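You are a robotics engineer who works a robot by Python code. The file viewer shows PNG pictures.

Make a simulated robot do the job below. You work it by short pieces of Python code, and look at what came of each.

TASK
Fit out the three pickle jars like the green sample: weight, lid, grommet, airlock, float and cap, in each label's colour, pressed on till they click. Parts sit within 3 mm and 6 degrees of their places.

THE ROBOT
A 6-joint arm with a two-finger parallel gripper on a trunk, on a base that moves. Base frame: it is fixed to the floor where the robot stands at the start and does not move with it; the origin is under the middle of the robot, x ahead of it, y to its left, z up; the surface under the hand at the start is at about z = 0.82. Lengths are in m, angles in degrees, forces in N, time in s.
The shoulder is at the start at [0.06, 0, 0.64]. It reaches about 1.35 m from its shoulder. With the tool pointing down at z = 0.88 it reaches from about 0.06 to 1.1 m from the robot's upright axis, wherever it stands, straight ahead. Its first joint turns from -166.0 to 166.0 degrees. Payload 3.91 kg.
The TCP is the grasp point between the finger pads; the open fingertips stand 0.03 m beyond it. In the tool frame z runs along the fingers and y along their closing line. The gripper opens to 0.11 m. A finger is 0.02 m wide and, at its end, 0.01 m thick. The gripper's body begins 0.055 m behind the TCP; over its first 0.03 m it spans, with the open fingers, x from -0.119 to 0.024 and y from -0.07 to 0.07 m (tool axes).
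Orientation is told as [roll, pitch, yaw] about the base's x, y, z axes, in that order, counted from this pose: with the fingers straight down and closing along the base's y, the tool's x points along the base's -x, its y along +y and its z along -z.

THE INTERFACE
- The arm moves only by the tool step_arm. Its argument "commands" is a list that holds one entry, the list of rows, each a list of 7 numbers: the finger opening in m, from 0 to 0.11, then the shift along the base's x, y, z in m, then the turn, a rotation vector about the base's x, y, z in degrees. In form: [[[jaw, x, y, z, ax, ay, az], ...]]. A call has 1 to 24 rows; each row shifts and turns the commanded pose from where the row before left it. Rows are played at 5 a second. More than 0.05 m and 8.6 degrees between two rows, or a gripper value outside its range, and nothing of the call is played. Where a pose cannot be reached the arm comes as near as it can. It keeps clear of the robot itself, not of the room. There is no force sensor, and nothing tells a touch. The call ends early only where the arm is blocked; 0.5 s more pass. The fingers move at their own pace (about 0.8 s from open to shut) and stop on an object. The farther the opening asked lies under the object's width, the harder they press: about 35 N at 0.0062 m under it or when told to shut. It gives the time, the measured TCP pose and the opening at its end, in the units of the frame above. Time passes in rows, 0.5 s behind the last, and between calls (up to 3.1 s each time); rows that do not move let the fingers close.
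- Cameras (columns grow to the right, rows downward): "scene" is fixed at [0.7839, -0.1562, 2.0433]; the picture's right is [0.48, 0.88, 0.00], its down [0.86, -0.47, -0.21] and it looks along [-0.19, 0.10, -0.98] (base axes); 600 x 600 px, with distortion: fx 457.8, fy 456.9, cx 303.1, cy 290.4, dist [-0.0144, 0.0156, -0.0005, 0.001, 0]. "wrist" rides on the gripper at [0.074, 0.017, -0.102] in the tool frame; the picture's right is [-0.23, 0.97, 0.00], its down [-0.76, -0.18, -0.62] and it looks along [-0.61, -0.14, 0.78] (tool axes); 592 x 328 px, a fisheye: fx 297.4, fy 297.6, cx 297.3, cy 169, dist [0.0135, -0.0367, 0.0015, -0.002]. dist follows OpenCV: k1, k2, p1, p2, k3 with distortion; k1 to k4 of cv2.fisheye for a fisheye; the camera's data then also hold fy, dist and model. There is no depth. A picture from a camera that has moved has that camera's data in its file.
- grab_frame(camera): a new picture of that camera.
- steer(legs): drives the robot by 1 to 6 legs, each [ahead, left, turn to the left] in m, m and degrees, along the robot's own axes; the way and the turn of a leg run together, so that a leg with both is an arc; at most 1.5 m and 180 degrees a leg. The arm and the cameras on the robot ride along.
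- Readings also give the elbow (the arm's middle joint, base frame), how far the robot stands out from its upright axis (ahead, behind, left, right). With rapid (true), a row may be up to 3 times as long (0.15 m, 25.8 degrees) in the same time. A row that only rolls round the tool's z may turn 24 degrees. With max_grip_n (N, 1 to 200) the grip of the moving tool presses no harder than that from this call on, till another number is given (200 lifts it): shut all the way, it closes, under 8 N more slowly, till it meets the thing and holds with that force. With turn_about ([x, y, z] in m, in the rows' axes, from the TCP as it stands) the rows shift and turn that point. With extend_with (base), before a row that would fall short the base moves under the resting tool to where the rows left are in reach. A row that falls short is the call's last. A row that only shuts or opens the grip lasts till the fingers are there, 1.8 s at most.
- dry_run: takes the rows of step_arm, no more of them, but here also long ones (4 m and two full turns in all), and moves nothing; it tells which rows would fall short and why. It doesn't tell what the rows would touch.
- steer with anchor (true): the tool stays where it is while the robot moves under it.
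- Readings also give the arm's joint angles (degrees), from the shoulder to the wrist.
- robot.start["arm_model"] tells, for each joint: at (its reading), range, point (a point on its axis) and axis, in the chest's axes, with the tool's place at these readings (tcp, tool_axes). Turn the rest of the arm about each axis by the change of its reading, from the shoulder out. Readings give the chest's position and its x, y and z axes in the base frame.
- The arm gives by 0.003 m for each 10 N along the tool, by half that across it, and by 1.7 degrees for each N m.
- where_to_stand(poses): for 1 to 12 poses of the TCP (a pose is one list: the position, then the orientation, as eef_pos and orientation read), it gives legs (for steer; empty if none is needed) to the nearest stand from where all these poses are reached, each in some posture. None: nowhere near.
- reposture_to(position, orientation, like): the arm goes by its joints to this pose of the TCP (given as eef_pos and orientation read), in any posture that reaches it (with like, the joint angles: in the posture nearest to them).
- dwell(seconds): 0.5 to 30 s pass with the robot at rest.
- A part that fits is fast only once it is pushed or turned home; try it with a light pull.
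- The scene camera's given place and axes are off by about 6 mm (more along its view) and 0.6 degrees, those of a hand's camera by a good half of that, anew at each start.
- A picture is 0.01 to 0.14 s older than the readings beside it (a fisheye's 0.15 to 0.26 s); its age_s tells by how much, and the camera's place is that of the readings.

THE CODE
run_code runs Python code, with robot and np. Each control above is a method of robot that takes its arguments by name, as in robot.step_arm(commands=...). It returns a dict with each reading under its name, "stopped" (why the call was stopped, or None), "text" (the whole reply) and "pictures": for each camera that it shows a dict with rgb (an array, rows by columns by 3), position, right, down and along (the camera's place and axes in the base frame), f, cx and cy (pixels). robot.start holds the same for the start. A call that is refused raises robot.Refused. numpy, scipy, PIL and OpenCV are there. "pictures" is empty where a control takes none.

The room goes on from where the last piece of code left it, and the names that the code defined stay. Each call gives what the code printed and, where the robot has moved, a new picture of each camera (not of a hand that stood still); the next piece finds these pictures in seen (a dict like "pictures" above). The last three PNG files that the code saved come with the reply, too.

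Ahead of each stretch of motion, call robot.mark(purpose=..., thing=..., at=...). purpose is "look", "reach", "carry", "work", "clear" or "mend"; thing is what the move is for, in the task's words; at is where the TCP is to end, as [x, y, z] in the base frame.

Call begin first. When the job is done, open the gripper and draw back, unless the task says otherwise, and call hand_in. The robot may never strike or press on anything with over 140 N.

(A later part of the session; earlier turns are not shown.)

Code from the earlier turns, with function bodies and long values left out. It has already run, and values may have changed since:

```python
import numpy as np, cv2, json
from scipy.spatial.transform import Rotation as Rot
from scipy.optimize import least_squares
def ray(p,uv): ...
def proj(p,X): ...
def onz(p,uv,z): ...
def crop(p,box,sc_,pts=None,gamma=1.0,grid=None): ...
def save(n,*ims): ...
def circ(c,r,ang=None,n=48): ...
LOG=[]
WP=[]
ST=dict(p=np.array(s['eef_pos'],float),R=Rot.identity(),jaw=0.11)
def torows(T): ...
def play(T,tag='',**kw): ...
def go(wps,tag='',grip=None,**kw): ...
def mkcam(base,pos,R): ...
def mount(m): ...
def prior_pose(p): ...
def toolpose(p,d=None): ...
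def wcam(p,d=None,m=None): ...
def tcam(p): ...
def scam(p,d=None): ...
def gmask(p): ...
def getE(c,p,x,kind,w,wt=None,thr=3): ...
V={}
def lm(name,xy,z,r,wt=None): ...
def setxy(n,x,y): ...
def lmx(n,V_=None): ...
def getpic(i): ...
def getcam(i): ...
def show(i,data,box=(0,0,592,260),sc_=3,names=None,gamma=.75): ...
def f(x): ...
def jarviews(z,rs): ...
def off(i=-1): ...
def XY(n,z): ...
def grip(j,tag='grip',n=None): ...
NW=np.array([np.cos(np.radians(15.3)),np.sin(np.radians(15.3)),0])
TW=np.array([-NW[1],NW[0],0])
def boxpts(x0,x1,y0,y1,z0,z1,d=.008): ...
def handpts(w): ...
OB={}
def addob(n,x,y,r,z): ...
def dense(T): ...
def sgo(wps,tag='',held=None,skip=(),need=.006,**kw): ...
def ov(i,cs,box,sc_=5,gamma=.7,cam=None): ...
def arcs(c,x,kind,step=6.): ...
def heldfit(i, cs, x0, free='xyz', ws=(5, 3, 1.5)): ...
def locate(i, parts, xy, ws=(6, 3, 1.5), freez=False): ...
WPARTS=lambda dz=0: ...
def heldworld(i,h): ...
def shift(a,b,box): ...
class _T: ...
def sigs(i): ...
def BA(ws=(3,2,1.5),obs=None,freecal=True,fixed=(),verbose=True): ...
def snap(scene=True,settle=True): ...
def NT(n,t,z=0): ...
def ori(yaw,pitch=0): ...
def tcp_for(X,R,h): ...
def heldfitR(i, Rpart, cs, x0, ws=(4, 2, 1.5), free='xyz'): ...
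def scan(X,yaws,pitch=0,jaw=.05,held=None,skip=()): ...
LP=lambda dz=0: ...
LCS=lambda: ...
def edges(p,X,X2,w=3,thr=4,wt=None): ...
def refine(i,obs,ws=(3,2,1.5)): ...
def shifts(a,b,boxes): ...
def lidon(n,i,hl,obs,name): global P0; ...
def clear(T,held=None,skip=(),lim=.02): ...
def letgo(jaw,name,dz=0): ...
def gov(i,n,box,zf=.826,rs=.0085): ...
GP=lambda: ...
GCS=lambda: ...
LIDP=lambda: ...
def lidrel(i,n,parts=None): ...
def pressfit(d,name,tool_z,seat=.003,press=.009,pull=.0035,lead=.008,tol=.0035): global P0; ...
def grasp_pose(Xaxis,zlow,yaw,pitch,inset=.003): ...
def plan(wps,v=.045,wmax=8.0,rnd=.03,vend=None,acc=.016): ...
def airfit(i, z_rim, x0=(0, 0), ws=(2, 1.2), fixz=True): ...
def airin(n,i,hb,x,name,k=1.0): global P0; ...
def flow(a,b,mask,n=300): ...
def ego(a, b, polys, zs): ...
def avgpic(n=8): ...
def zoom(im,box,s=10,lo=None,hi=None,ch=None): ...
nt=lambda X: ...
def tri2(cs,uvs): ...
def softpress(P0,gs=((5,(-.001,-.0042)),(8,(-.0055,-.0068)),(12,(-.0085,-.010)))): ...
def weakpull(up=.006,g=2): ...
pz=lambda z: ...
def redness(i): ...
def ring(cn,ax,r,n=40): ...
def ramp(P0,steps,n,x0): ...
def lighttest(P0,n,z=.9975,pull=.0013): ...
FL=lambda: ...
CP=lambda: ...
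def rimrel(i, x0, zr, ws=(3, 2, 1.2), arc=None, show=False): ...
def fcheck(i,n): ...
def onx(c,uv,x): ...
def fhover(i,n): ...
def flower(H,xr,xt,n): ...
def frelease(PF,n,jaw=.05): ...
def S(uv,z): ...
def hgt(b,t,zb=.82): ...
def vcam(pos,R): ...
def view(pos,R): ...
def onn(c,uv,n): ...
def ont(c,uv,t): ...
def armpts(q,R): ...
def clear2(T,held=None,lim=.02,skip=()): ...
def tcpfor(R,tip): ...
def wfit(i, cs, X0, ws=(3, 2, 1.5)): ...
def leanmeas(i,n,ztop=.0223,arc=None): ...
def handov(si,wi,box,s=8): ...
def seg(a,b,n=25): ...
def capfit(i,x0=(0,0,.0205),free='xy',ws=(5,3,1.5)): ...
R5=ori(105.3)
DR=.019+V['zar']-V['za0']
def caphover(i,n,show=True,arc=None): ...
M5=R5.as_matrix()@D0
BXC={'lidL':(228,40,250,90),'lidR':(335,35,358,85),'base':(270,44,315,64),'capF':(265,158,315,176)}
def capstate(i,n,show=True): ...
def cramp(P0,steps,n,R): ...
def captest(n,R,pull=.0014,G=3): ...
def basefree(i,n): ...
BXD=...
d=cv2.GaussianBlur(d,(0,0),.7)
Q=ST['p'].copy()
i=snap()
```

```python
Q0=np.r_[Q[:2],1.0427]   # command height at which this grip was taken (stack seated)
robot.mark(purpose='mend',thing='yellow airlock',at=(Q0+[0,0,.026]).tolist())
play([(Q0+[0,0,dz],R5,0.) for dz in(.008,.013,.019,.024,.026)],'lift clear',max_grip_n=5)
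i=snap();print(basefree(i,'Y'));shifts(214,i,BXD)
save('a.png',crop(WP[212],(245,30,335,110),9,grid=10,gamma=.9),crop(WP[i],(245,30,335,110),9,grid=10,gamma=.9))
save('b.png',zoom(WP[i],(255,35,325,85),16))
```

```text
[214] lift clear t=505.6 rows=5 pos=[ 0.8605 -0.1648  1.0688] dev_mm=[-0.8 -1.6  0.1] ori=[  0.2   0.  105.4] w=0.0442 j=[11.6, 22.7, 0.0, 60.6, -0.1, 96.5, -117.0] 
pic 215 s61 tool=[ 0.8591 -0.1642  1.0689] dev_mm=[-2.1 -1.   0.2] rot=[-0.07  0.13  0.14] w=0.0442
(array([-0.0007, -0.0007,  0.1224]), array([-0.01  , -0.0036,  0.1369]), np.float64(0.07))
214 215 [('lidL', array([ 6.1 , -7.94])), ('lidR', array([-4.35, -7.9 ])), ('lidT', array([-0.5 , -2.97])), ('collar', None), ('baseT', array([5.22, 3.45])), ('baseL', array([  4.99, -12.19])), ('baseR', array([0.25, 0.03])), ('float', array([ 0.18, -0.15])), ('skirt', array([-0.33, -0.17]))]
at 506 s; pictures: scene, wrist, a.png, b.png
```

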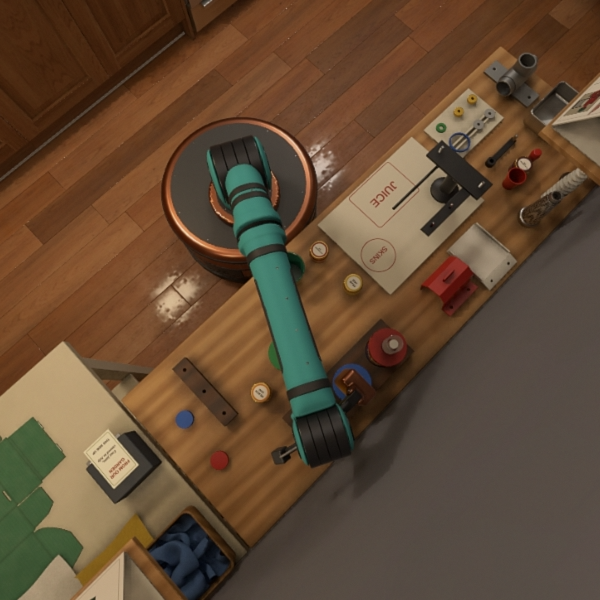

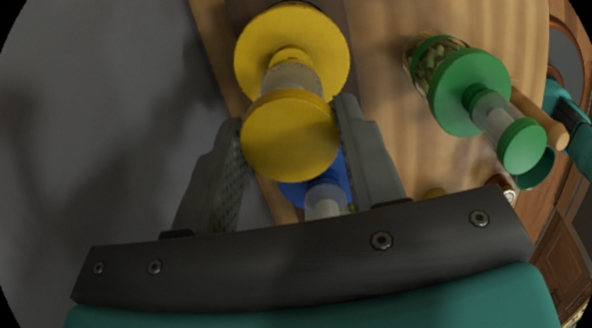

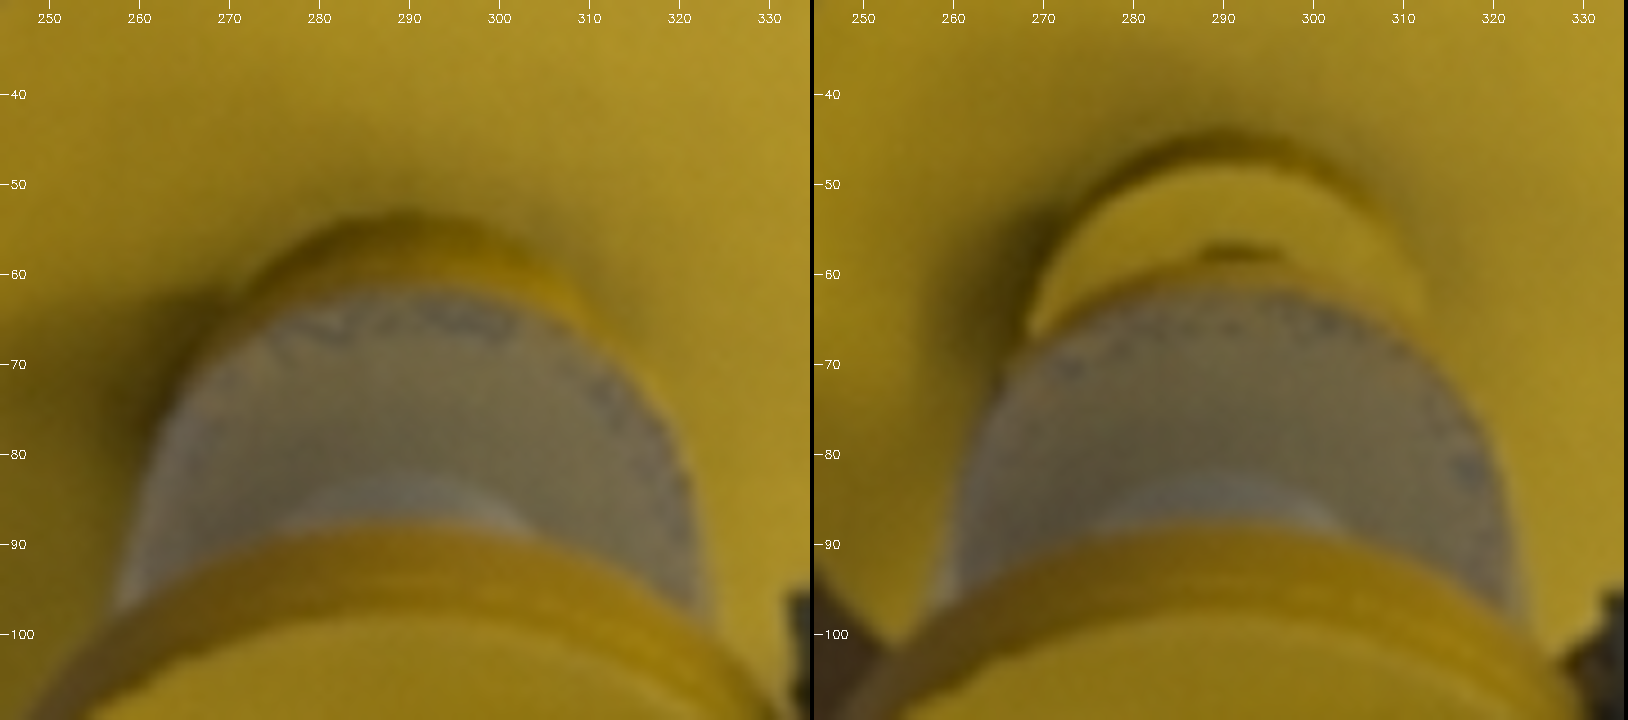

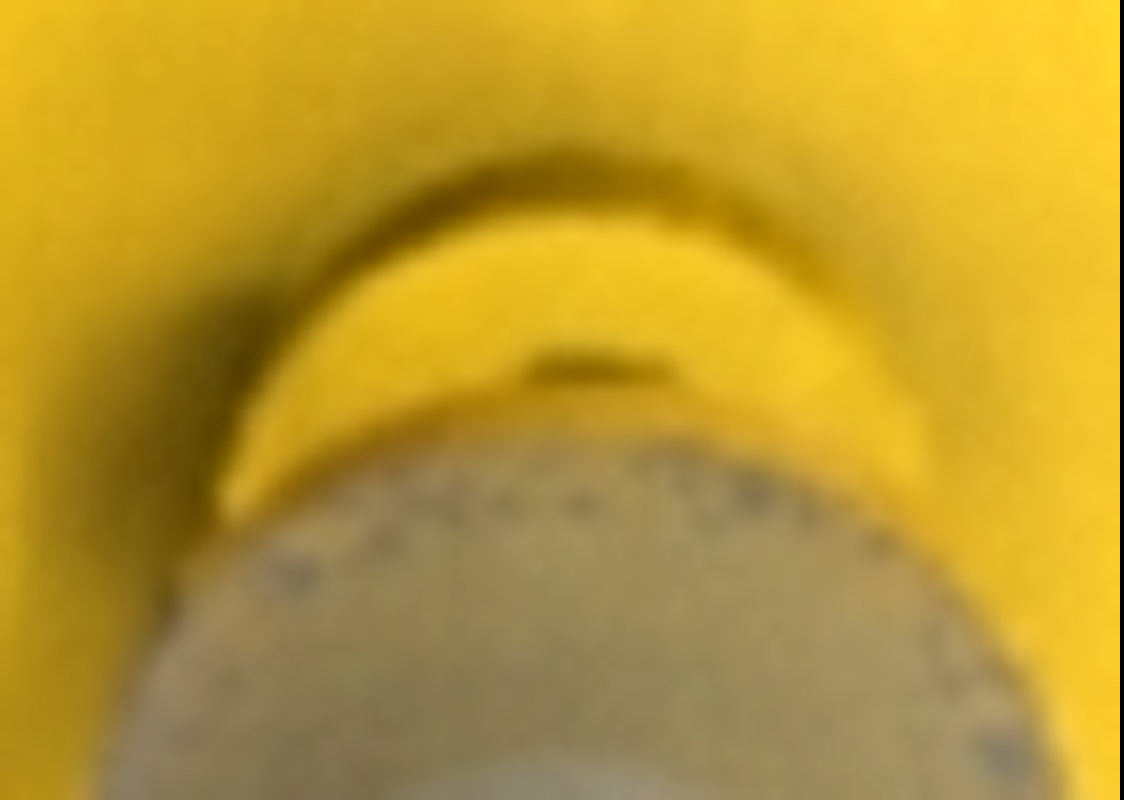

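```python
for e in LOG:
    if 128<e['t']<352 and e['tag']!='rest':print(e['t'],e['tag'],np.round(e['cp'],4),np.round((e['pos']-e['cp'])*1e3,1),e['w'])
```

```text
714 1.0303] [-3.5 -0.4  4.7] 0.0356
143.2 lift, shift [0.7961 0.0688 1.0393] [-2.8 -2.   0.5] 0.0356
144.6 enter [0.7961 0.0695 1.029 ] [-2.7 -1.6  0.8] 0.0356
145.7 seat [0.7961 0.0695 1.012 ] [-2.7 -1.3  2.4] 0.0356
146.5 press [0.7961 0.0695 1.0055] [-3.2 -1.2  8.7] 0.0356
147.9 pull [0.7961 0.0695 1.018 ] [-1.  -1.8 -1.3] 0.0356
149.5 lift clear [0.7961 0.0695 1.04  ] [-2.9 -1.  -0. ] 0.0356
151.3 seat [0.7959 0.0688 1.01  ] [-3.6 -1.9 10.4] 0.0356
152.6 lift, shift [0.7963 0.0695 1.0225] [-2.4 -1.8  0. ] 0.0356
154.1 seat [0.7964 0.0696 1.0152] [-2.8 -3.1  0.1] 0.0356
154.9 press [0.7964 0.0696 1.0052] [-2.1 -1.6  8.7] 0.0356
156.7 pull [0.7964 0.0696 1.0157] [-2.3 -1.6  0.3] 0.0356
158.3 lift clear [0.7964 0.0696 1.0402] [-2.2 -1.6  0.8] 0.0356
159.9 over collar [0.7964 0.0694 1.0228] [-2.1 -0.7  0.5] 0.0356
161.2 seat [0.7962 0.0695 1.0128] [-2.8 -2.3  2.2] 0.0356
162.1 press [0.7962 0.0695 1.0023] [-3.2 -1.1 12.4] 0.0356
163.3 ease [0.7962 0.0695 1.0128] [-1.7 -2.4  1.3] 0.0356
164.2 light pull [0.7962 0.0695 1.0168] [-3.1 -2.  -2. ] 0.036
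166.0 lift clear [0.7962 0.0695 1.0588] [-2.3 -1.4  0. ] 0.036
167.8 over collar [0.7962 0.0695 1.0228] [-3.1 -1.3  0.1] 0.036
169.2 seat [0.7966 0.0699 1.013 ] [-1.8 -2.3  1.7] 0.036
170.8 press, sliding [0.7966 0.0699 1.0045] [-3.2 -2.5  5. ] 0.036
172.3 light pull [0.7966 0.0699 1.0135] [-3.  -1.3 -1.3] 0.036
174.7 clear, over collar [0.7966 0.0698 1.0172] [-2.4 -2.4 -0.7] 0.0361
176.2 seat [0.7961 0.0702 1.0073] [-3.3 -2.8  1.1] 0.0361
177.7 press, sliding [0.7961 0.0702 0.9968] [-3.3 -2.7 11.7] 0.0361
179.1 ease [0.7961 0.0702 1.0068] [-2.2 -2.2  0.4] 0.0361
180.9 light pull [0.7961 0.0702 1.0125] [-2.3 -2.6  0.1] 0.0361
183.1 clear, over collar [0.7962 0.0699 1.0136] [-3.3 -1.8  1.1] 0.0359
184.5 seat [0.7964 0.0699 1.0047] [-3.  -2.7  1.3] 0.0359
185.3 press [0.7964 0.0699 0.9977] [-3.1 -2.3  4.7] 0.036
186.6 press [0.7964 0.0699 0.9946] [-3.1 -2.3  7.7] 0.0359
188.5 ease, open [0.7964 0.0699 0.9985] [-3.3 -1.6  0.2] 0.0476
189.6 up along [0.7962 0.0697 1.025 ] [-3.6 -3.2 -1.1] 0.0429
191.0 weak grip [0.7969 0.0699 1.025 ] [-2.9 -1.2 -0.1] 0.0357
192.5 light pull [0.7969 0.0699 1.03  ] [-2.5 -3.   1. ] 0.0361
194.2 lift clear [0.7969 0.0699 1.075 ] [-2.5 -3.2 -1.2] 0.0354
196.0 over collar [0.7968 0.0702 1.034 ] [-2.8 -2.5  0.7] 0.0358
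197.4 seat [0.7968 0.0702 1.024 ] [-1.4 -3.   2.9] 0.0358
198.4 press, sliding [0.7968 0.0702 1.0124] [-3.1 -2.8  5. ] 0.0358
199.5 press, sliding [0.7968 0.0702 1.0029] [-3.1 -2.1  7. ] 0.0358
200.2 press, sliding [0.7968 0.0702 0.9954] [-2.9 -3.  12.8] 0.0361
201.8 ease, open [0.7966 0.0702 1.004 ] [-2.8  0.  -0.1] 0.0424
202.7 weak grip [0.7966 0.0702 1.001 ] [-1.9 -2.  -0.3] 0.0375
204.2 light pull [0.7966 0.0702 1.006 ] [-2. -3. -1.] 0.0375
210.5 to rack edge [ 0.6464 -0.4219  0.914 ] [-2.7 -2.5  0.5] 0.0365
212.4 down beside edge [ 0.6455 -0.4187  0.8818] [-2.5 -1.5  0.3] 0.0365
213.7 touch edge [ 0.6441 -0.4134  0.8818] [-1.8 -3.7 -0.6] 0.0365
215.0 lean grommet on edge [ 0.6424 -0.4073  0.8818] [ -0.5 -10.7  -0.2] 0.0365
216.2 draw up [ 0.6424 -0.4073  0.8868] [-2.  -9.1 -3.2] 0.0366
216.7 draw up [ 0.6424 -0.4073  0.8898] [ -3.2 -10.2  -5. ] 0.0365
218.5 off edge [ 0.6471 -0.4245  0.8855] [-3.7 -0.   0.1] 0.0365
220.2 guide grommet clear [ 0.6443 -0.4412  0.8832] [-1.6 -0.9  1.3] 0.0365
224.0 over rack hole [ 0.6661 -0.3762  0.9072] [-1.3 -1.7 -0.2] 0.0365
225.6 enter [ 0.6651 -0.3762  0.898 ] [-1.2 -0.8  0.8] 0.0365
226.9 set, open [ 0.6651 -0.3762  0.8825] [-2.3 -0.8  0.7] 0.0477
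228.9 gR hover [ 0.6436 -0.4383  0.891 ] [-2.8  0.4  0.8] 0.0364
231.3 gR down, grip [ 0.6453 -0.4386  0.8573] [-1.8 -1.4  0. ] 0.0242
236.3 gR over lid [0.7965 0.07   1.002 ] [-1.4 -2.2 -1.1] 0.0242
237.9 seat [0.7961 0.0695 0.9886] [-2.4 -3.1  0.9] 0.0242
238.6 press [0.7961 0.0695 0.9816] [-1.8 -1.5  7.7] 0.0241
239.6 ease [0.7961 0.0695 0.9878] [-1.5 -1.3  1.5] 0.0241
241.4 light pull [0.7961 0.0695 0.9921] [-3.  -2.6 -1.5] 0.0251
242.5 open [0.7961 0.0695 0.9921] [-3.3 -1.7 -1.1] 0.0358
247.5 aR down, grip [ 0.6653 -0.3763  0.904 ] [-2.3 -1.5 -0.7] 0.0359
252.6 aR over grommet [0.796  0.0689 1.0485] [-2.7 -2.9  0.1] 0.0359
254.9 enter [0.7965 0.0686 1.0242] [-3.  -2.2  0.4] 0.0366
256.1 press, grip 5 N [0.7961 0.0685 1.017 ] [-2.9 -1.   3.6] 0.0365
256.6 press, grip 8 N [0.7961 0.0685 1.0144] [-1.3 -2.   4.8] 0.0365
257.3 press, grip 12 N [0.7961 0.0685 1.0112] [-2.9 -1.6  6.4] 0.0365
257.8 relax grip [0.7961 0.0685 1.0112] [-1.2 -3.8  0.5] 0.0361
259.3 light pull [0.7961 0.0685 1.0182] [-2.7 -1.4  0.4] 0.0361
261.1 lift clear [0.7961 0.0685 1.0402] [-1.3 -2.5  0.1] 0.0361
262.5 over collar [0.7961 0.0685 1.0212] [-2.  -3.1 -0.6] 0.0361
264.4 gentle press [0.7961 0.0685 1.0099] [-1.1 -2.7  1.2] 0.0361
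265.4 relax grip [0.7961 0.0685 1.0099] [-1.  -2.8  1.2] 0.0361
266.9 light pull [0.7961 0.0685 1.0149] [-1.4 -1.6 -0.6] 0.0361
268.3 gentle press [0.7961 0.0685 1.0072] [-1.9 -1.8  0.8] 0.0361
269.5 relax grip [0.7961 0.0685 1.0072] [-2.7 -2.4  2.5] 0.0358
271.2 light pull [0.7961 0.0685 1.0127] [-2.8 -2.   0.7] 0.0358
272.6 set, open [0.7961 0.0685 1.009 ] [-3.  -2.   0.6] 0.0431
274.1 grip base [0.7962 0.0697 1.001 ] [-2.4 -2.3 -0.1] 0.0364
276.6 clear, over collar [0.7962 0.0697 1.01  ] [-2.9 -2.1  0.1] 0.0364
278.2 seat [0.7964 0.0694 1.0003] [-3.2 -2.   0.8] 0.0364
278.9 press [0.7964 0.0694 0.9945] [-3.1 -2.1  5.4] 0.0364
279.9 ease [0.7964 0.0694 0.9998] [-3.  -2.2  0.1] 0.0364
280.8 relax grip [0.7964 0.0694 0.9998] [-3.1 -2.5  0.1] 0.0375
282.4 light pull [0.7964 0.0694 1.0048] [-3.1 -3.2 -1.2] 0.0375
284.8 clear, over collar [0.7964 0.0694 1.0103] [-3.3 -2.5  0.5] 0.0364
286.4 set [0.7966 0.0697 1.002 ] [-2.4 -2.1  1. ] 0.0364
287.4 open [0.7966 0.0697 1.002 ] [-2.3 -0.5  0.1] 0.0458
289.5 up [0.7964 0.0702 1.0635] [-3.8 -0.1  0.2] 0.0458
290.4 narrow [0.7964 0.0702 1.0635] [-3.3 -1.4  1.3] 0.0306
292.0 press rim [0.7964 0.0702 1.0505] [-2.9 -2.5  8.9] 0.0278
293.5 draw back [0.7964 0.0702 1.0635] [-5.  -2.6  0.7] 0.0278
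294.5 open [0.7964 0.0702 1.0635] [-5.1 -2.6  0.4] 0.0455
296.0 down along [0.797  0.0701 0.9985] [-4.5 -0.8  0.6] 0.0455
297.5 weak grip [0.797  0.0701 0.9985] [-2.9 -2.7  1.1] 0.0372
299.1 light pull [0.797  0.0701 1.0025] [-3.2 -1.3 -0.1] 0.0377
305.6 to rack edge [ 0.6458 -0.4196  0.8825] [-3.  -0.2  0.4] 0.0365
306.8 press on edge [ 0.644  -0.4129  0.8825] [-1.  -6.8 -0.4] 0.0365
307.8 off edge [ 0.6458 -0.4196  0.8825] [-3.7 -2.   0. ] 0.0365
309.1 press on edge [ 0.6432 -0.41    0.8825] [-0.7 -8.  -0.3] 0.0365
310.3 off edge [ 0.6458 -0.4196  0.8825] [-2.3 -1.4  0. ] 0.0365
311.4 press on edge [ 0.6424 -0.4071  0.8825] [ -0.1 -10.   -0.3] 0.0365
312.9 off edge [ 0.6458 -0.4196  0.8825] [-3.1 -2.8 -0.2] 0.0365
314.8 draw along edge [ 0.6444 -0.4143  0.885 ] [-1.6 -4.8 -1.7] 0.0364
317.0 off edge [ 0.6458 -0.4196  0.8838] [-2.2 -1.7 -0.3] 0.0362
318.7 draw along edge [ 0.6436 -0.4114  0.8866] [-2.9 -5.7 -5.1] 0.0362
320.2 off edge [ 0.6458 -0.4196  0.8838] [-2.7 -1.6  0.5] 0.0364
322.0 guide grommet clear [ 0.6443 -0.4412  0.8814] [-2.8  1.7  2.3] 0.0364
325.8 over rack hole [ 0.6651 -0.3762  0.9057] [-3.  -2.3  0.7] 0.0364
327.3 enter [ 0.6659 -0.3763  0.8962] [-3.5 -2.  -0.3] 0.0364
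328.4 set, open [ 0.6659 -0.3763  0.8807] [-2.9 -1.4  0.6] 0.0482
330.6 gR hover [ 0.668  -0.4667  0.904 ] [-3.3 -1.8  0.1] 0.0421
333.3 behind grommet [ 0.6851 -0.4731  0.8711] [-3.3 -1.5 -0.9] 0.0001
336.0 tip grommet upright [ 0.6561 -0.4535  0.8721] [-2.4 -1.9 -1.4] 0.0001
337.0 rise, open [ 0.6628 -0.458   0.8921] [-3.1 -2.4 -0.9] 0.0381
339.4 gR down, grip [ 0.6544 -0.4479  0.8578] [-2.7 -1.9  0.8] 0.0225
344.0 gR over lid [0.7964 0.0695 1.002 ] [-3.4 -0.3  0.1] 0.0224
345.6 seat [0.7961 0.0688 0.989 ] [-2.4 -1.9  5.6] 0.0224
347.3 press [0.796  0.069  0.9819] [-3.3 -2.4  6.8] 0.0223
348.3 ease [0.796  0.069  0.9874] [-3.2 -2.4  1.3] 0.0223
349.8 light pull [0.796  0.069  0.9924] [-2.8 -1.7 -2.1] 0.0236
351.0 open [0.796  0.069  0.9909] [-3.2 -1.5  0.9] 0.036
at 506 s; pictures: none, as the robot has not moved
```

```python
def basein(i,x0=(0,0),z=.0693):
    x,E,q=heldfit(i,[(0,V['ra'],180+np.arange(-70,71,4.),None)],(x0[0],x0[1],z),free='xy',ws=(1.5,1.2));return x,round(float(q),2)
for k in(212,213,214,215):print(k,basein(k),lidrel(k,'Y',LIDP()[:3])[1])
b=basein(215)[0];l=lidrel(215,'Y',LIDP()[:3])[1]
tgt=b[:2]+[.0001,-.0004]
Q1=Q0+M5@np.r_[(l[:2]-tgt)*.7,0];print(Q1-Q0)
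robot.mark(purpose='mend',thing='yellow grommet',at=Q1.tolist())
play([(Q1+[0,0,dz],R5,0.) for dz in(.022,.016,.0115,.0092)],'over collar')
i=snap(scene=False);print(basein(i),lidrel(i,'Y',LIDP()[:3])[1:])
```

```text
212 (array([-0.0001, -0.0001,  0.0693]), 0.21) [-0.     -0.0006  0.0959]
213 (array([-0.0001, -0.0002,  0.0693]), 0.17) [-0.0003 -0.0004  0.0974]
214 (array([-0.0001, -0.    ,  0.0693]), 0.08) [-0.0005 -0.0009  0.1007]
215 (array([-0.0002,  0.0002,  0.0693]), 0.08) [-0.0007 -0.0007  0.1224]
[0.0002 0.0005 0.    ]
[215] over collar t=507.3 rows=4 pos=[ 0.8578 -0.1635  1.0512] dev_mm=[-3.7 -0.8 -0.7] ori=[  0.1   0.  105.4] w=0.0442 j=[11.6, 22.3, 0.0, 63.1, -0.1, 94.5, -117.0] 
pic 216 s61 tool=[ 0.8584 -0.1636  1.0514] dev_mm=[-3.1 -0.9 -0.5] rot=[-0.12  0.1   0.11] w=0.0442
(array([-0.0001, -0.    ,  0.0693]), 0.18) (array([ 0.0004, -0.0009,  0.1051]), 0.15)
at 508 s; pictures: scene, wrist
```

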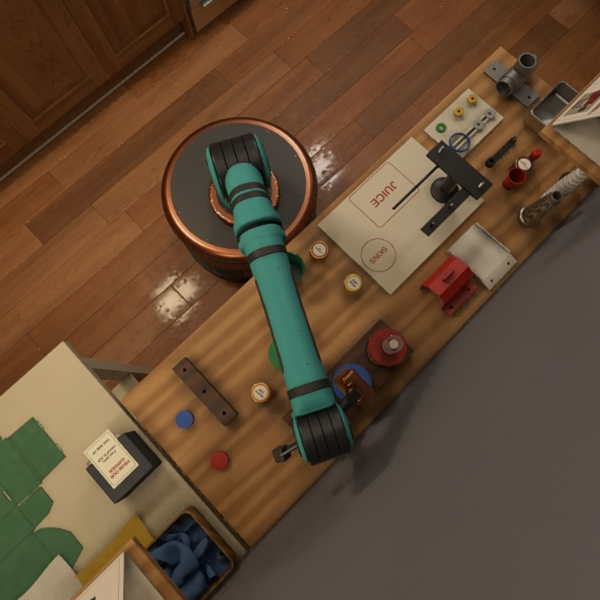

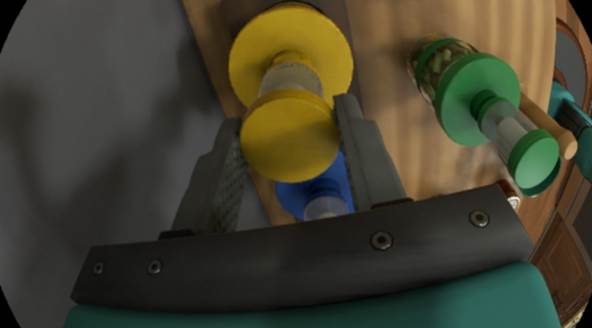

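```python
Q1=Q1+M5@[.0003,-.0003,0]
play([(Q1+[0,0,dz],R5,0.) for dz in(.0085,.006,.004,.002)],'enter collar',max_grip_n=4)
i=snap(scene=False);l=lidrel(i,'Y',LIDP()[:3]);print(basein(i),l[1:],'load',(l[1][2]-ST['p'][2]+.9468)/.0003);shifts(216,i,BXD)
```

```text
[216] enter collar t=509.0 rows=4 pos=[ 0.8583 -0.1649  1.0431] dev_mm=[-3.5 -2.  -1.6] ori=[  0.1   0.  105.4] w=0.0442 j=[11.6, 22.3, 0.0, 63.9, -0.1, 93.7, -117.0] 
pic 217 s61 tool=[ 0.8592 -0.1645  1.0447] dev_mm=[-2.6 -1.6  0. ] rot=[-0.11  0.09  0.06] w=0.0442
(array([-0.0001, -0.0001,  0.0693]), 0.19) (array([-0.0005, -0.0002,  0.0983]), 0.23) load 1.4121047474554191
216 217 [('lidL', array([-0.69,  3.65])), ('lidR', array([2.81, 3.9 ])), ('lidT', array([1.56, 2.23])), ('collar', array([1.82, 4.01])), ('baseT', array([3.68, 1.42])), ('baseL', array([-1.24,  2.15])), ('baseR', array([0.03, 0.36])), ('float', array([ 1.03, -0.14])), ('skirt', array([-0.16, -0.08]))]
at 510 s; pictures: scene, wrist
```

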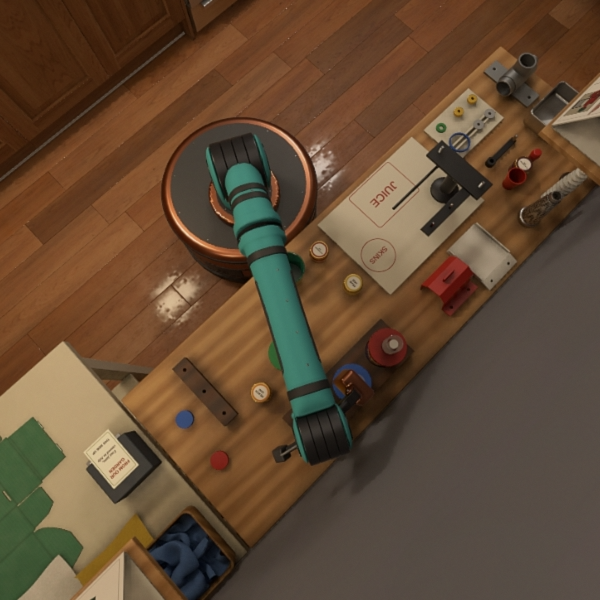

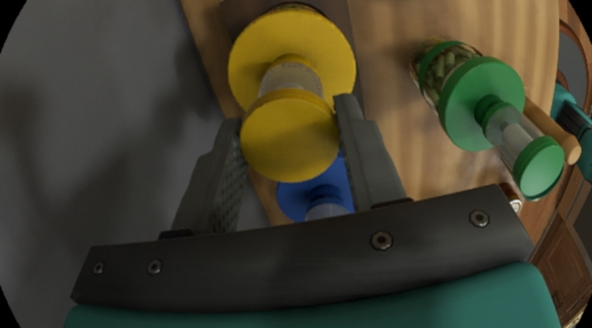

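```python
Q1=Q1+M5@[-.0002,.0001,0]
def cramp2(P0,steps,n,R):
    out=[]
    for G,dzs in steps:
        play([(P0+[0,0,dz],R,0.) for dz in dzs],'press',max_grip_n=G)
        i=snap(scene=False,settle=False);l=lidrel(i,n,LIDP()[:3]);c_=capfit(i,(0,0,l[1][2]-.0865),'xyz',(3,2,1.5))
        print('   lid',l[1],l[2],'cap',c_[0],c_[2],'lid-cap',round(l[1][2]-c_[0][2],4),'load',round((l[1][2]-ST['p'][2]+.9466)/.0003,1));shifts(i-1,i,BXC);out.append(i)
    return out
BXC['capF']=(265,166,315,194)
jj=cramp2(Q1,[(4,(.0005,-.001,-.0025)),(7,(-.0037,-.0048)),(10,(-.006,-.0072)),(14,(-.0085,-.0098,-.0108))],'Y',R5)
```

```text
[217] press t=510.4 rows=3 pos=[ 0.8599 -0.1636  1.0426] dev_mm=[-1.8 -0.9  2.4] ori=[  0.1   0.  105.4] w=0.0442 j=[11.6, 22.2, 0.0, 64.2, -0.1, 93.3, -117.0] 
pic 218 s61 tool=[ 0.8591 -0.1639  1.0428] dev_mm=[-2.6 -1.1  2.6] rot=[-0.09  0.09  0.1 ] w=0.0442
   lid [ 0.0004 -0.      0.0971] 0.23 cap [0.0001 0.0003 0.0101] 0.12 lid-cap 0.087 load 11.8
217 218 [('lidL', array([-0.21, -0.72])), ('lidR', array([ 0.49, -0.53])), ('base', array([-0.56, -0.87])), ('capF', array([ 0.08, -0.16]))]
[218] press t=510.9 rows=2 pos=[ 0.8598 -0.1637  1.0426] dev_mm=[-1.9 -1.   4.7] ori=[  0.1   0.1 105.4] w=0.0441 j=[11.6, 22.2, 0.0, 64.2, -0.1, 93.3, -117.0] 
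pic 219 s61 tool=[ 0.859  -0.164   1.0427] dev_mm=[-2.6 -1.2  4.8] rot=[-0.11  0.05  0.1 ] w=0.0441
   lid [ 0.0001 -0.      0.0955] 0.23 cap [0.0002 0.0003 0.0097] 0.13 lid-cap 0.0859 load 14.1
218 219 [('lidL', array([-0.09,  0.74])), ('lidR', array([0.32, 0.68])), ('base', array([0.68, 0.82])), ('capF', array([0. , 0.5]))]
[219] press t=511.5 rows=2 pos=[ 0.8596 -0.1637  1.0425] dev_mm=[-2.1 -1.   7. ] ori=[ -0.2   0.  105.4] w=0.0438 j=[11.6, 22.2, 0.0, 64.3, 0.0, 93.1, -117.0] 
pic 220 s61 tool=[ 0.8591 -0.164   1.0426] dev_mm=[-2.5 -1.3  7.1] rot=[-0.06 -0.16  0.1 ] w=0.0438
   lid [0.0001 0.     0.0955] 0.22 cap [0.0002 0.0003 0.0096] 0.12 lid-cap 0.0858 load 21.9
219 220 [('lidL', array([ 0.31, -0.39])), ('lidR', array([-0.15, -0.5 ])), ('base', array([0.12, 0.05])), ('capF', array([ 0.2 , -0.07]))]
[220] press t=512.4 rows=3 pos=[ 0.8585 -0.1641  1.04  ] dev_mm=[-3.2 -1.4  8.1] ori=[ -0.4   0.1 105.4] w=0.0443 j=[11.6, 22.1, 0.0, 64.6, 0.0, 92.6, -117.0] 
pic 221 s61 tool=[ 0.8577 -0.1635  1.0409] dev_mm=[-3.9 -0.8  9. ] rot=[-0.08 -0.45  0.11] w=0.0443
   lid [0.0001 0.0002 0.0951] 0.2 cap [0.0003 0.0003 0.0092] 0.12 lid-cap 0.086 load 32.8
220 221 [('lidL', array([ 0.55, -0.44])), ('lidR', array([0.5 , 0.03])), ('base', array([ 0.36, -0.11])), ('capF', array([-0.16,  0.57]))]
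at 512 s; pictures: scene, wrist
```

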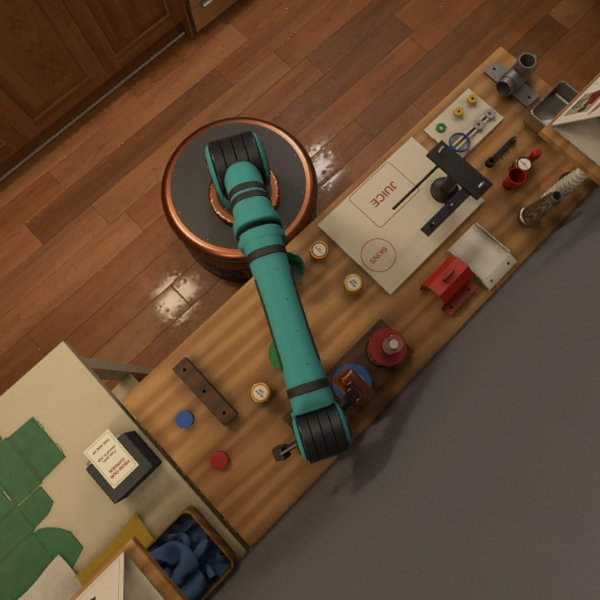

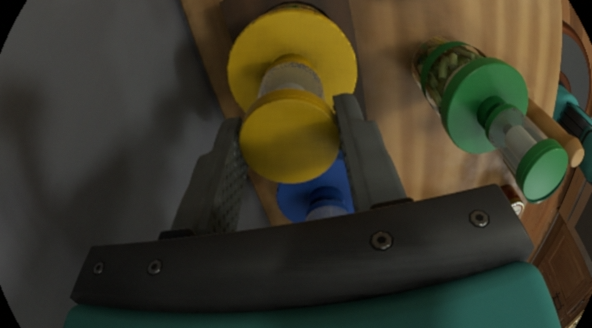

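```python
Q=ST['p'].copy()
play([(Q,R5,.052),(Q,R5,.052)],'open');i0=snap(scene=False)
def cst(i,n):
    l=lidrel(i,n,LIDP()[:3]);c_=capfit(i,(0,0,l[1][2]-.086),'xyz',(3,2,1.5))
    print(i,'lid',l[1],l[2],'cap',c_[0],c_[2],'lid-cap',round(l[1][2]-c_[0][2],4),'rel-cmd',round(l[1][2]-WP[i]['e']['cp'][2],4));return l[1],c_[0]
for k in(211,212,213,i0):cst(k,'Y')
```

```text
[221] open t=513.2 rows=2 pos=[ 0.8589 -0.165   1.0308] dev_mm=[-2.8 -2.3 -1.1] ori=[  0.1  -0.2 105.4] w=0.052 j=[11.7, 22.0, 0.0, 65.6, 0.2, 92.2, -117.1] 
pic 222 s61 tool=[ 0.8587 -0.1645  1.0315] dev_mm=[-2.9 -1.8 -0.4] rot=[0.14 0.08 0.12] w=0.052
211 lid [-0.001  -0.0005  0.0956] 0.24 cap [-0.0004  0.0003  0.0095] 0.14 lid-cap 0.0862 rel-cmd -0.9471
212 lid [-0.     -0.0006  0.0959] 0.24 cap [0.0003 0.0003 0.0098] 0.13 lid-cap 0.0861 rel-cmd -0.9468
213 lid [-0.0003 -0.0004  0.0974] 0.21 cap [0.0003 0.0003 0.0098] 0.13 lid-cap 0.0876 rel-cmd -0.9467
222 lid [ 0.0003 -0.0002  0.0851] 0.25 cap [-0.0001  0.0001 -0.0007] 0.13 lid-cap 0.0857 rel-cmd -0.9468
at 514 s; pictures: scene, wrist
```

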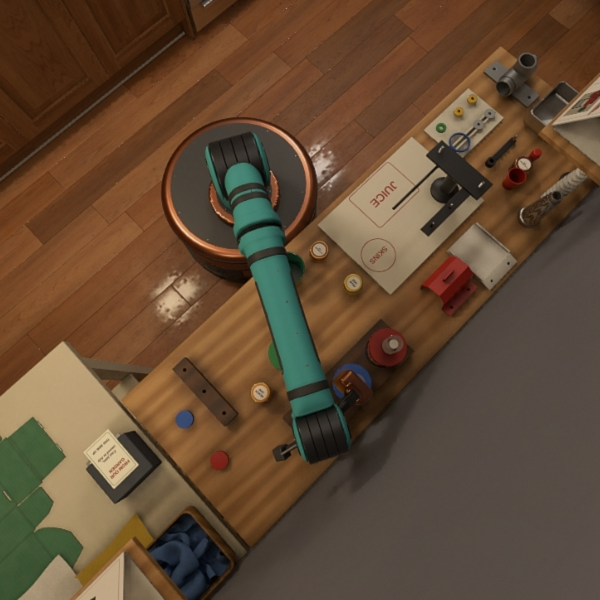

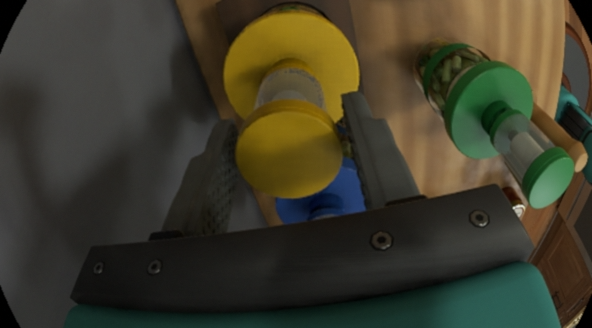

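```python
BXC['capF']=(265,180,315,206)
robot.mark(purpose='work',thing='yellow cap',at=(Q+[0,0,.0012]).tolist())
play([(Q,R5,0.)],'lightgrip',max_grip_n=2);i1=snap(scene=False);cst(i1,'Y')
play([(Q+[0,0,.0006],R5,0.),(Q+[0,0,.0012],R5,0.)],'pull');i2=snap(scene=False);cst(i2,'Y')
shifts(i0,i1,BXC);shifts(i1,i2,BXC)
```

```text
[222] lightgrip t=514.7 rows=1 pos=[ 0.8583 -0.1625  1.0323] dev_mm=[-3.4  0.2  0.4] ori=[  0.2  -0.3 105.4] w=0.044 j=[11.6, 22.1, 0.0, 65.4, 0.2, 92.4, -117.1] 
pic 223 s61 tool=[ 0.8587 -0.1631  1.0324] dev_mm=[-3.  -0.3  0.5] rot=[0.3  0.17 0.15] w=0.044
223 lid [ 0.001  -0.0002  0.0836] 0.2 cap [-0.0008  0.0003  0.0005] 0.15 lid-cap 0.0831 rel-cmd -0.9483
[223] pull t=515.7 rows=2 pos=[ 0.8585 -0.163   1.0323] dev_mm=[-3.2 -0.3 -0.8] ori=[  0.1  -0.4 105.5] w=0.044 j=[11.7, 22.2, 0.0, 65.3, 0.3, 92.5, -117.1] 
pic 224 s61 tool=[ 0.8595 -0.164   1.0325] dev_mm=[-2.2 -1.3 -0.6] rot=[0.23 0.2  0.1 ] w=0.044
224 lid [ 0.0003 -0.0001  0.0852] 0.25 cap [-0.0007  0.0002  0.0004] 0.16 lid-cap 0.0848 rel-cmd -0.9479
222 223 [('lidL', array([ 0.46, -0.73])), ('lidR', array([-0.65, -1.4 ])), ('base', array([-0.33, -0.68])), ('capF', array([-0.01, -0.81]))]
223 224 [('lidL', array([ 0.83, -0.45])), ('lidR', array([-0.38, -0.46])), ('base', array([0.64, 0.28])), ('capF', array([-0.04,  0.01]))]
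at 516 s; pictures: scene, wrist
```

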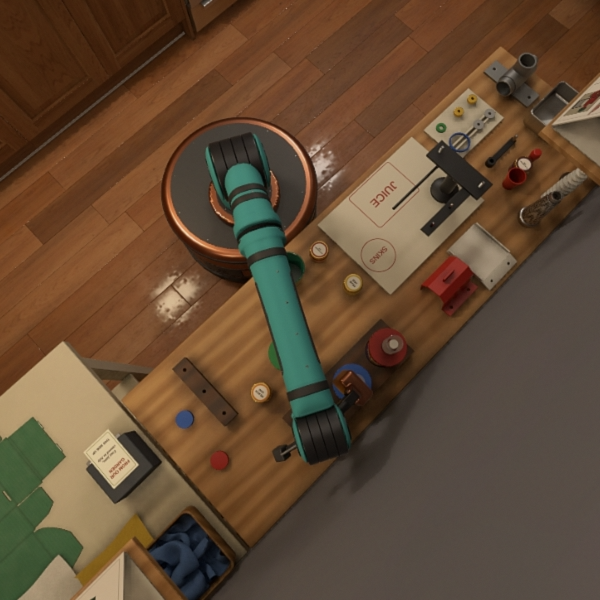

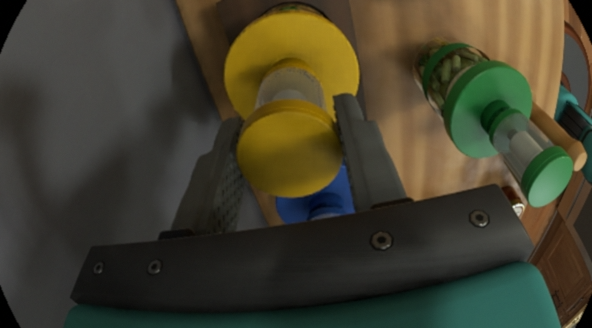

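```python
from scipy.ndimage import map_coordinates
def norm_im(p,sg=.8):
    g=np.log(p['rgb'].astype(np.float32).mean(2)+8);g=cv2.GaussianBlur(g,(0,0),sg);return g-cv2.GaussianBlur(g,(0,0),5)
def hullmask(c,P,grow=0):
    M=np.zeros((328,592),np.uint8);q=proj(c,P);q=q[np.isfinite(q).all(1)];cv2.fillConvexPoly(M,cv2.convexHull(np.round(q).astype(np.int32)),1)
    return cv2.dilate(M,np.ones((2*grow+1,)*2,np.uint8)) if grow else M
def statics(i):
    c=getcam(i);Mk=cv2.erode(gmask(WP[i]),np.ones((9,9),np.uint8));yy,xx=np.mgrid[:328,:592];uv=np.c_[xx.ravel(),yy.ravel()].astype(float)
    X=onz(c,uv,.82);n_,t_=X@NW,X@TW;d=ray(c,uv)
    ok=((d[:,2]<0)&(n_>.46)&(n_<.905)&(np.abs(t_-c['position']@TW)<.45)&(t_>-.68)).reshape(328,592)&(Mk>0)
    for k,(x,y,r_,z) in list(OB.items()):
        ok&=hullmask(c,np.vstack([circ((x,y,.82),r_+.004,n=20),circ((x,y,z+.008),r_+.006,n=20)]),3)==0 if np.hypot(x-c['position'][0],y-c['position'][1])<.5 else True
    ok[:3]=0;P=[X[ok.ravel()][::2]]
    # near things: rings around the sample's cap and lid edges
    for z,r_ in((1.027,.022),(V['zsl'],.0448)):
        ring_=np.vstack([circ((V['smp.x'],V['smp.y'],z),r_+dr,n=160) for dr in np.linspace(-.002,.002,5)]);q=proj(c,ring_)
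        m=(q[:,0]>3)&(q[:,0]<588)&(q[:,1]>3)&(q[:,1]<324);ring_,q=ring_[m],q[m];P.append(ring_[Mk[q[:,1].astype(int),q[:,0].astype(int)]>0])
    return np.vstack(P)
def align(a,b,P,dof=6,x0=None):
    ca=getcam(a);A,B=norm_im(WP[a]),norm_im(WP[b]);t,R=toolpose(WP[a]);qa=proj(ca,P);va=map_coordinates(A,qa[:,::-1].T,order=1)
    def f(x):
        x=np.r_[x,np.zeros(6-len(x))] if x0 is None else np.r_[x,x0[len(x):]]
        Pb=(P-t-x[:3])@Rot.from_rotvec(x[3:]).as_matrix()+t;q=proj(ca,Pb);return map_coordinates(B,q[:,::-1].T,order=1,mode='nearest')-va
    o=least_squares(f,np.zeros(dof)+1e-5,loss='soft_l1',f_scale=.02,x_scale=[.001]*3+[.003]*(dof-3),diff_step=None,jac='3-point');return o.x
def rise(a,b):
    P=statics(a);x=align(a,b,P);dc=WP[b]['e']['cp']-WP[a]['e']['cp']
    print(a,b,len(P),'hand moved mm',np.round(x[:3]*1e3,2),'rot',np.round(np.degrees(x[3:]),2),'cmd',np.round(dc*1e3,2));return x
for a,b in((165,166),(178,179),(180,181),(181,182),(211,212),(212,213),(213,214),(222,223),(223,224)):rise(a,b)
P=statics(223);save('a.png',crop(WP[223],(0,0,592,328),2.5,pts=[proj(getcam(223),P[::9])]))
```

```text
165 166 9940 hand moved mm [0.13 0.04 0.07] rot [ 0.01  0.02 -0.01] cmd [0.  0.  1.3]
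178 179 6219 hand moved mm [0.3  0.37 1.4 ] rot [ 0.1  -0.02 -0.13] cmd [0.  0.  1.4]
180 181 6202 hand moved mm [ 0.46 -0.11  0.18] rot [-0.04  0.01 -0.  ] cmd [0.  0.  1.2]
181 182 6180 hand moved mm [-0.15 -0.2   2.2 ] rot [-0.02 -0.    0.02] cmd [0. 0. 0.]
211 212 6998 hand moved mm [0.   0.54 0.56] rot [ 0.07  0.13 -0.06] cmd [0. 0. 0.]
212 213 7457 hand moved mm [0.7  0.53 1.07] rot [0.07 0.11 0.34] cmd [0.  0.  1.4]
213 214 7521 hand moved mm [0.67 0.53 3.04] rot [-0.11  0.29  0.35] cmd [0.  0.  3.5]
222 223 6906 hand moved mm [-0.12  0.59  0.73] rot [0.03 0.07 0.1 ] cmd [0. 0. 0.]
223 224 7449 hand moved mm [0.1  0.34 0.15] rot [-0.03  0.01  0.16] cmd [0.  0.  1.2]
at 516 s; pictures: a.png
```

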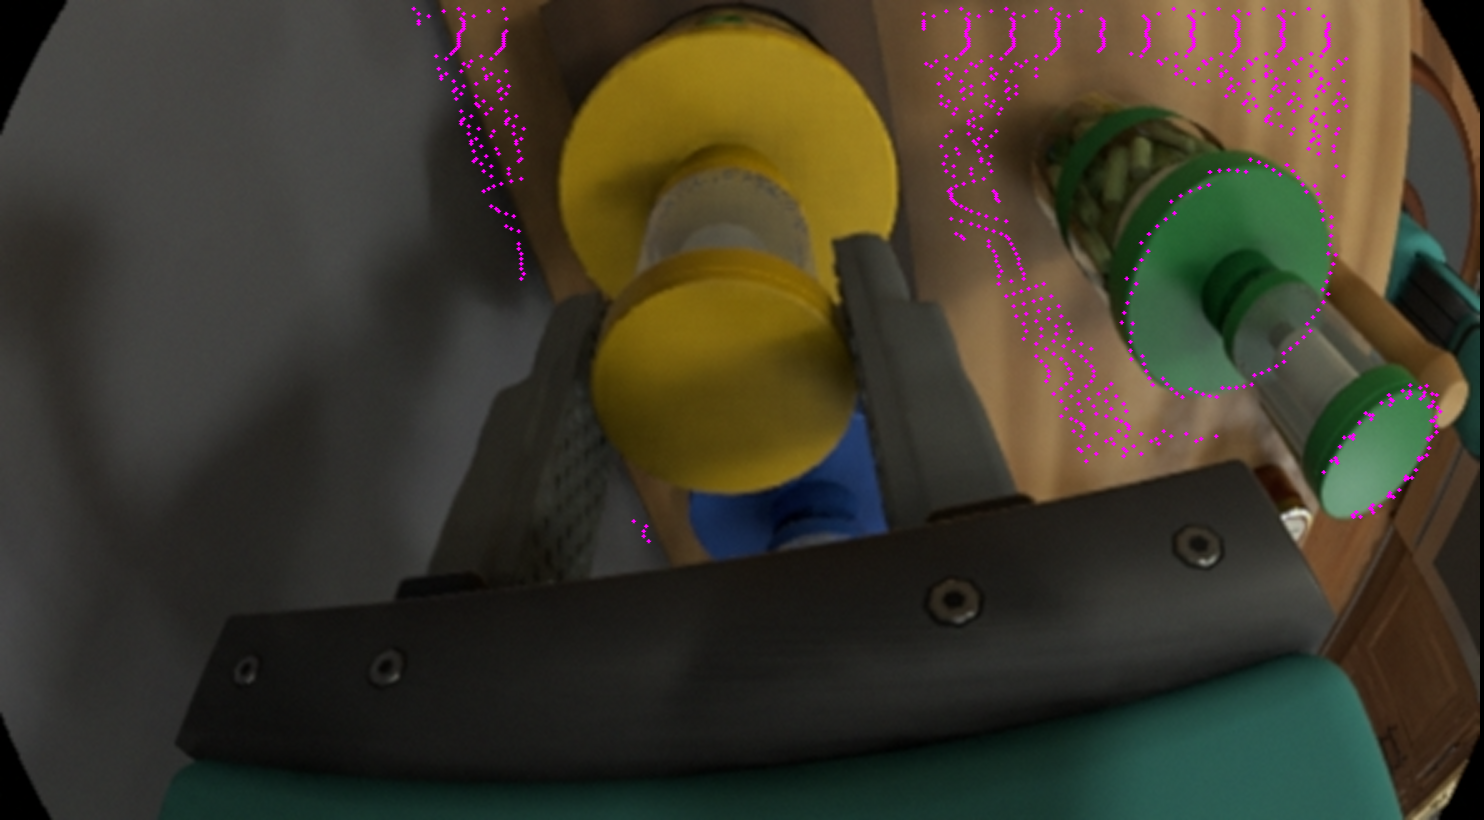

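```python
pY=ST['p'].copy()
robot.mark(purpose='clear',thing='yellow cap',at=(pY+[0,0,.05]).tolist())
play([(pY,R5,.06)],'open');i3=snap(scene=False,settle=False);rise(i2,i3);cst(i3,'Y')
addob('aYj',.8595,-.1642,.0225,1.033)
obB=OB.pop('cB')
GB=np.array([.7001+.0026,-.4559+.0018,.8518])
wps=[(pY+[0,0,.056],R5,.062),(NT(.66,-.52,1.03),R5,.06),(GB+[0,0,.05],R5,.058),(GB,R5,.058)]
T=plan(wps,vend=.004)
print(len(T),clear(dense(T),None,()))
r=robot.dry_run(commands=[torows(T[:24])]);print(r['text'][:200])
```

```text
[224] open t=516.8 rows=1 pos=[ 0.8596 -0.1643  1.0334] dev_mm=[-2.1 -1.6  0.3] ori=[ -0.2   0.1 105.4] w=0.0601 j=[11.7, 21.9, 0.0, 65.6, 0.1, 92.0, -117.1] 
pic 225 s61 tool=[ 0.8589 -0.1637  1.0335] dev_mm=[-2.8 -1.   0.4] rot=[ 0.01 -0.23  0.13] w=0.0601
224 225 7472 hand moved mm [0.18 0.07 0.05] rot [-0.   -0.04  0.02] cmd [0. 0. 0.]
225 lid [ 0.0002 -0.0004  0.0866] 0.26 cap [ 0.0005 -0.0005  0.0007] 0.14 lid-cap 0.0859 rel-cmd -0.9465
14 {('fingers', 'aYj'): (0.0052, 0)}
every row is in reach
at 517 s; pictures: scene, wrist
```

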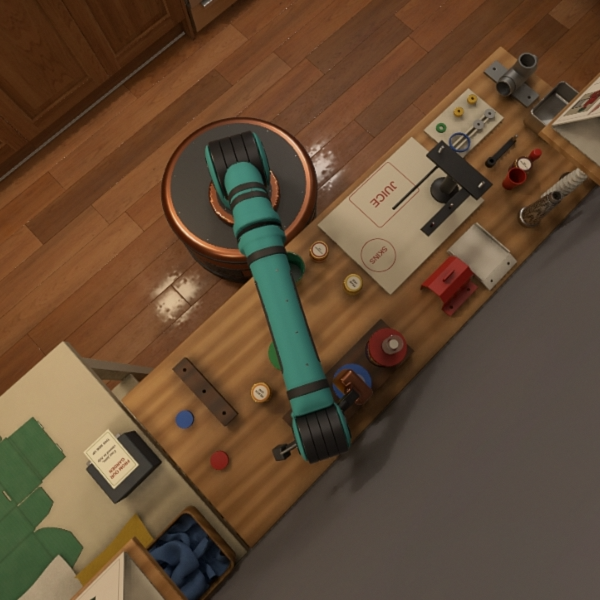

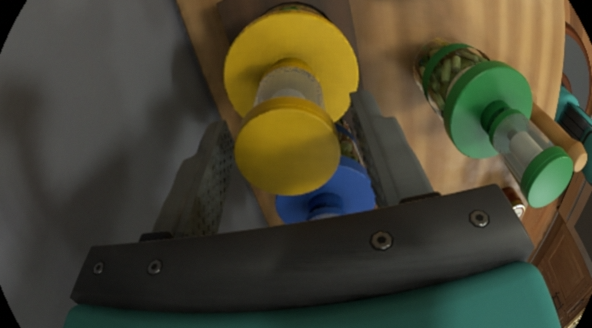

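```python
def align2(a,b,P,z0=0,sg=1.0):
    ca=getcam(a);A,B=norm_im(WP[a],sg),norm_im(WP[b],sg);t,R=toolpose(WP[a]);qa=proj(ca,P);va=map_coordinates(A,qa[:,::-1].T,order=3)
    from scipy.ndimage import spline_filter
    Bs=spline_filter(B)
    def f(y):
        x=y*1e-3;Pb=(P-t-x[:3])@Rot.from_rotvec(x[3:]).as_matrix()+t;q=proj(ca,Pb);return map_coordinates(Bs,q[:,::-1].T,order=3,mode='nearest',prefilter=False)-va
    def J(y):return np.array([(f(y+.1*e)-f(y-.1*e))/.2 for e in np.eye(6)]).T
    o=least_squares(f,np.r_[0,0,z0,0,0,0.],jac=J,loss='soft_l1',f_scale=.03);return o.x,o.cost
def rise(a,b):
    P=statics(a);dc=WP[b]['e']['cp']-WP[a]['e']['cp'];out=[]
    for z0 in(0,1.5):
        x,c_=align2(a,b,P,z0);out.append((np.round(x[:3],2),np.round(np.degrees(x[3:]*1e-3),2),round(c_,3)))
    print(a,b,'cmd',np.round(dc[2]*1e3,2),*out);return x
for a,b in((165,166),(166,167),(153,154),(154,155),(180,181),(181,182),(212,213),(222,223),(223,224),(224,225),(222,225)):rise(a,b)
BS={'smpcap':(518,145,580,212),'smplid':(440,55,535,160),'far':(548,30,585,90),'tray':(205,0,240,40)}
for a,b in((212,213),(222,223),(223,224),(224,225)):shifts(a,b,BS)
```

```text
165 166 cmd 1.3 (array([0.17, 0.04, 0.03]), array([-0.01,  0.03, -0.02]), np.float64(0.195)) (array([0.17, 0.04, 0.03]), array([-0.01,  0.03, -0.02]), np.float64(0.195))
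166 167 cmd 0.0 (array([-0.46,  0.52,  2.42]), array([-0.06, -0.02,  0.07]), np.float64(0.744)) (array([-0.46,  0.52,  2.42]), array([-0.06, -0.02,  0.07]), np.float64(0.744))
153 154 cmd 0.8 (array([-0.11,  0.22,  0.05]), array([-0.04,  0.01,  0.03]), np.float64(0.139)) (array([-0.11,  0.22,  0.05]), array([-0.04,  0.01,  0.03]), np.float64(0.139))
154 155 cmd 0.0 (array([-0.55,  0.41,  2.22]), array([-0.14, -0.07,  0.01]), np.float64(0.588)) (array([-0.55,  0.41,  2.22]), array([-0.14, -0.07,  0.01]), np.float64(0.588))
180 181 cmd 1.2 (array([ 0.44, -0.21,  0.21]), array([-0.03, -0.  , -0.03]), np.float64(0.517)) (array([ 0.44, -0.21,  0.21]), array([-0.03, -0.  , -0.03]), np.float64(0.517))
181 182 cmd 0.0 (array([-0.02, -0.12,  2.2 ]), array([-0.  ,  0.05,  0.03]), np.float64(0.604)) (array([-0.02, -0.12,  2.2 ]), array([-0.  ,  0.05,  0.03]), np.float64(0.604))
212 213 cmd 1.4 (array([ 0.16, -0.27,  1.24]), array([ 0.07, -0.04,  0.02]), np.float64(0.469)) (array([ 0.16, -0.27,  1.24]), array([ 0.07, -0.04,  0.02]), np.float64(0.469))
222 223 cmd 0.0 (array([0.02, 0.01, 0.84]), array([ 0.08,  0.07, -0.04]), np.float64(0.251)) (array([0.02, 0.01, 0.84]), array([ 0.08,  0.07, -0.04]), np.float64(0.251))
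223 224 cmd 1.2 (array([ 0.27, -0.22,  0.34]), array([-0.04,  0.  ,  0.03]), np.float64(0.242)) (array([ 0.27, -0.22,  0.34]), array([-0.04,  0.  ,  0.03]), np.float64(0.242))
224 225 cmd 0.0 (array([-1.04, -0.04,  0.38]), array([-0.16, -0.37, -0.13]), np.float64(0.972)) (array([-1.04, -0.04,  0.38]), array([-0.16, -0.37, -0.13]), np.float64(0.972))
222 225 cmd 1.2 (array([-0.47,  0.14,  1.53]), array([-0.13, -0.21,  0.03]), np.float64(0.952)) (array([-0.47,  0.14,  1.53]), array([-0.13, -0.21,  0.03]), np.float64(0.952))
212 213 [('smpcap', array([-0.52, -0.66])), ('smplid', array([-0.48, -0.36])), ('far', array([-0.25, -0.39])), ('tray', array([ 0.41, -0.13]))]
222 223 [('smpcap', array([-0.64, -1.15])), ('smplid', array([-0.54, -0.91])), ('far', array([-0.72, -0.68])), ('tray', array([-0.  , -0.76]))]
223 224 [('smpcap', array([-0.18, -0.03])), ('smplid', array([-0.07,  0.29])), ('far', array([-0.08,  0.21])), ('tray', array([0.34, 0.46]))]
224 225 [('smpcap', array([0.06, 0.57])), ('smplid', array([-0.05,  0.35])), ('far', array([0.74, 0.85])), ('tray', array([-0.28, -0.02]))]
at 517 s; pictures: none, as the robot has not moved
```

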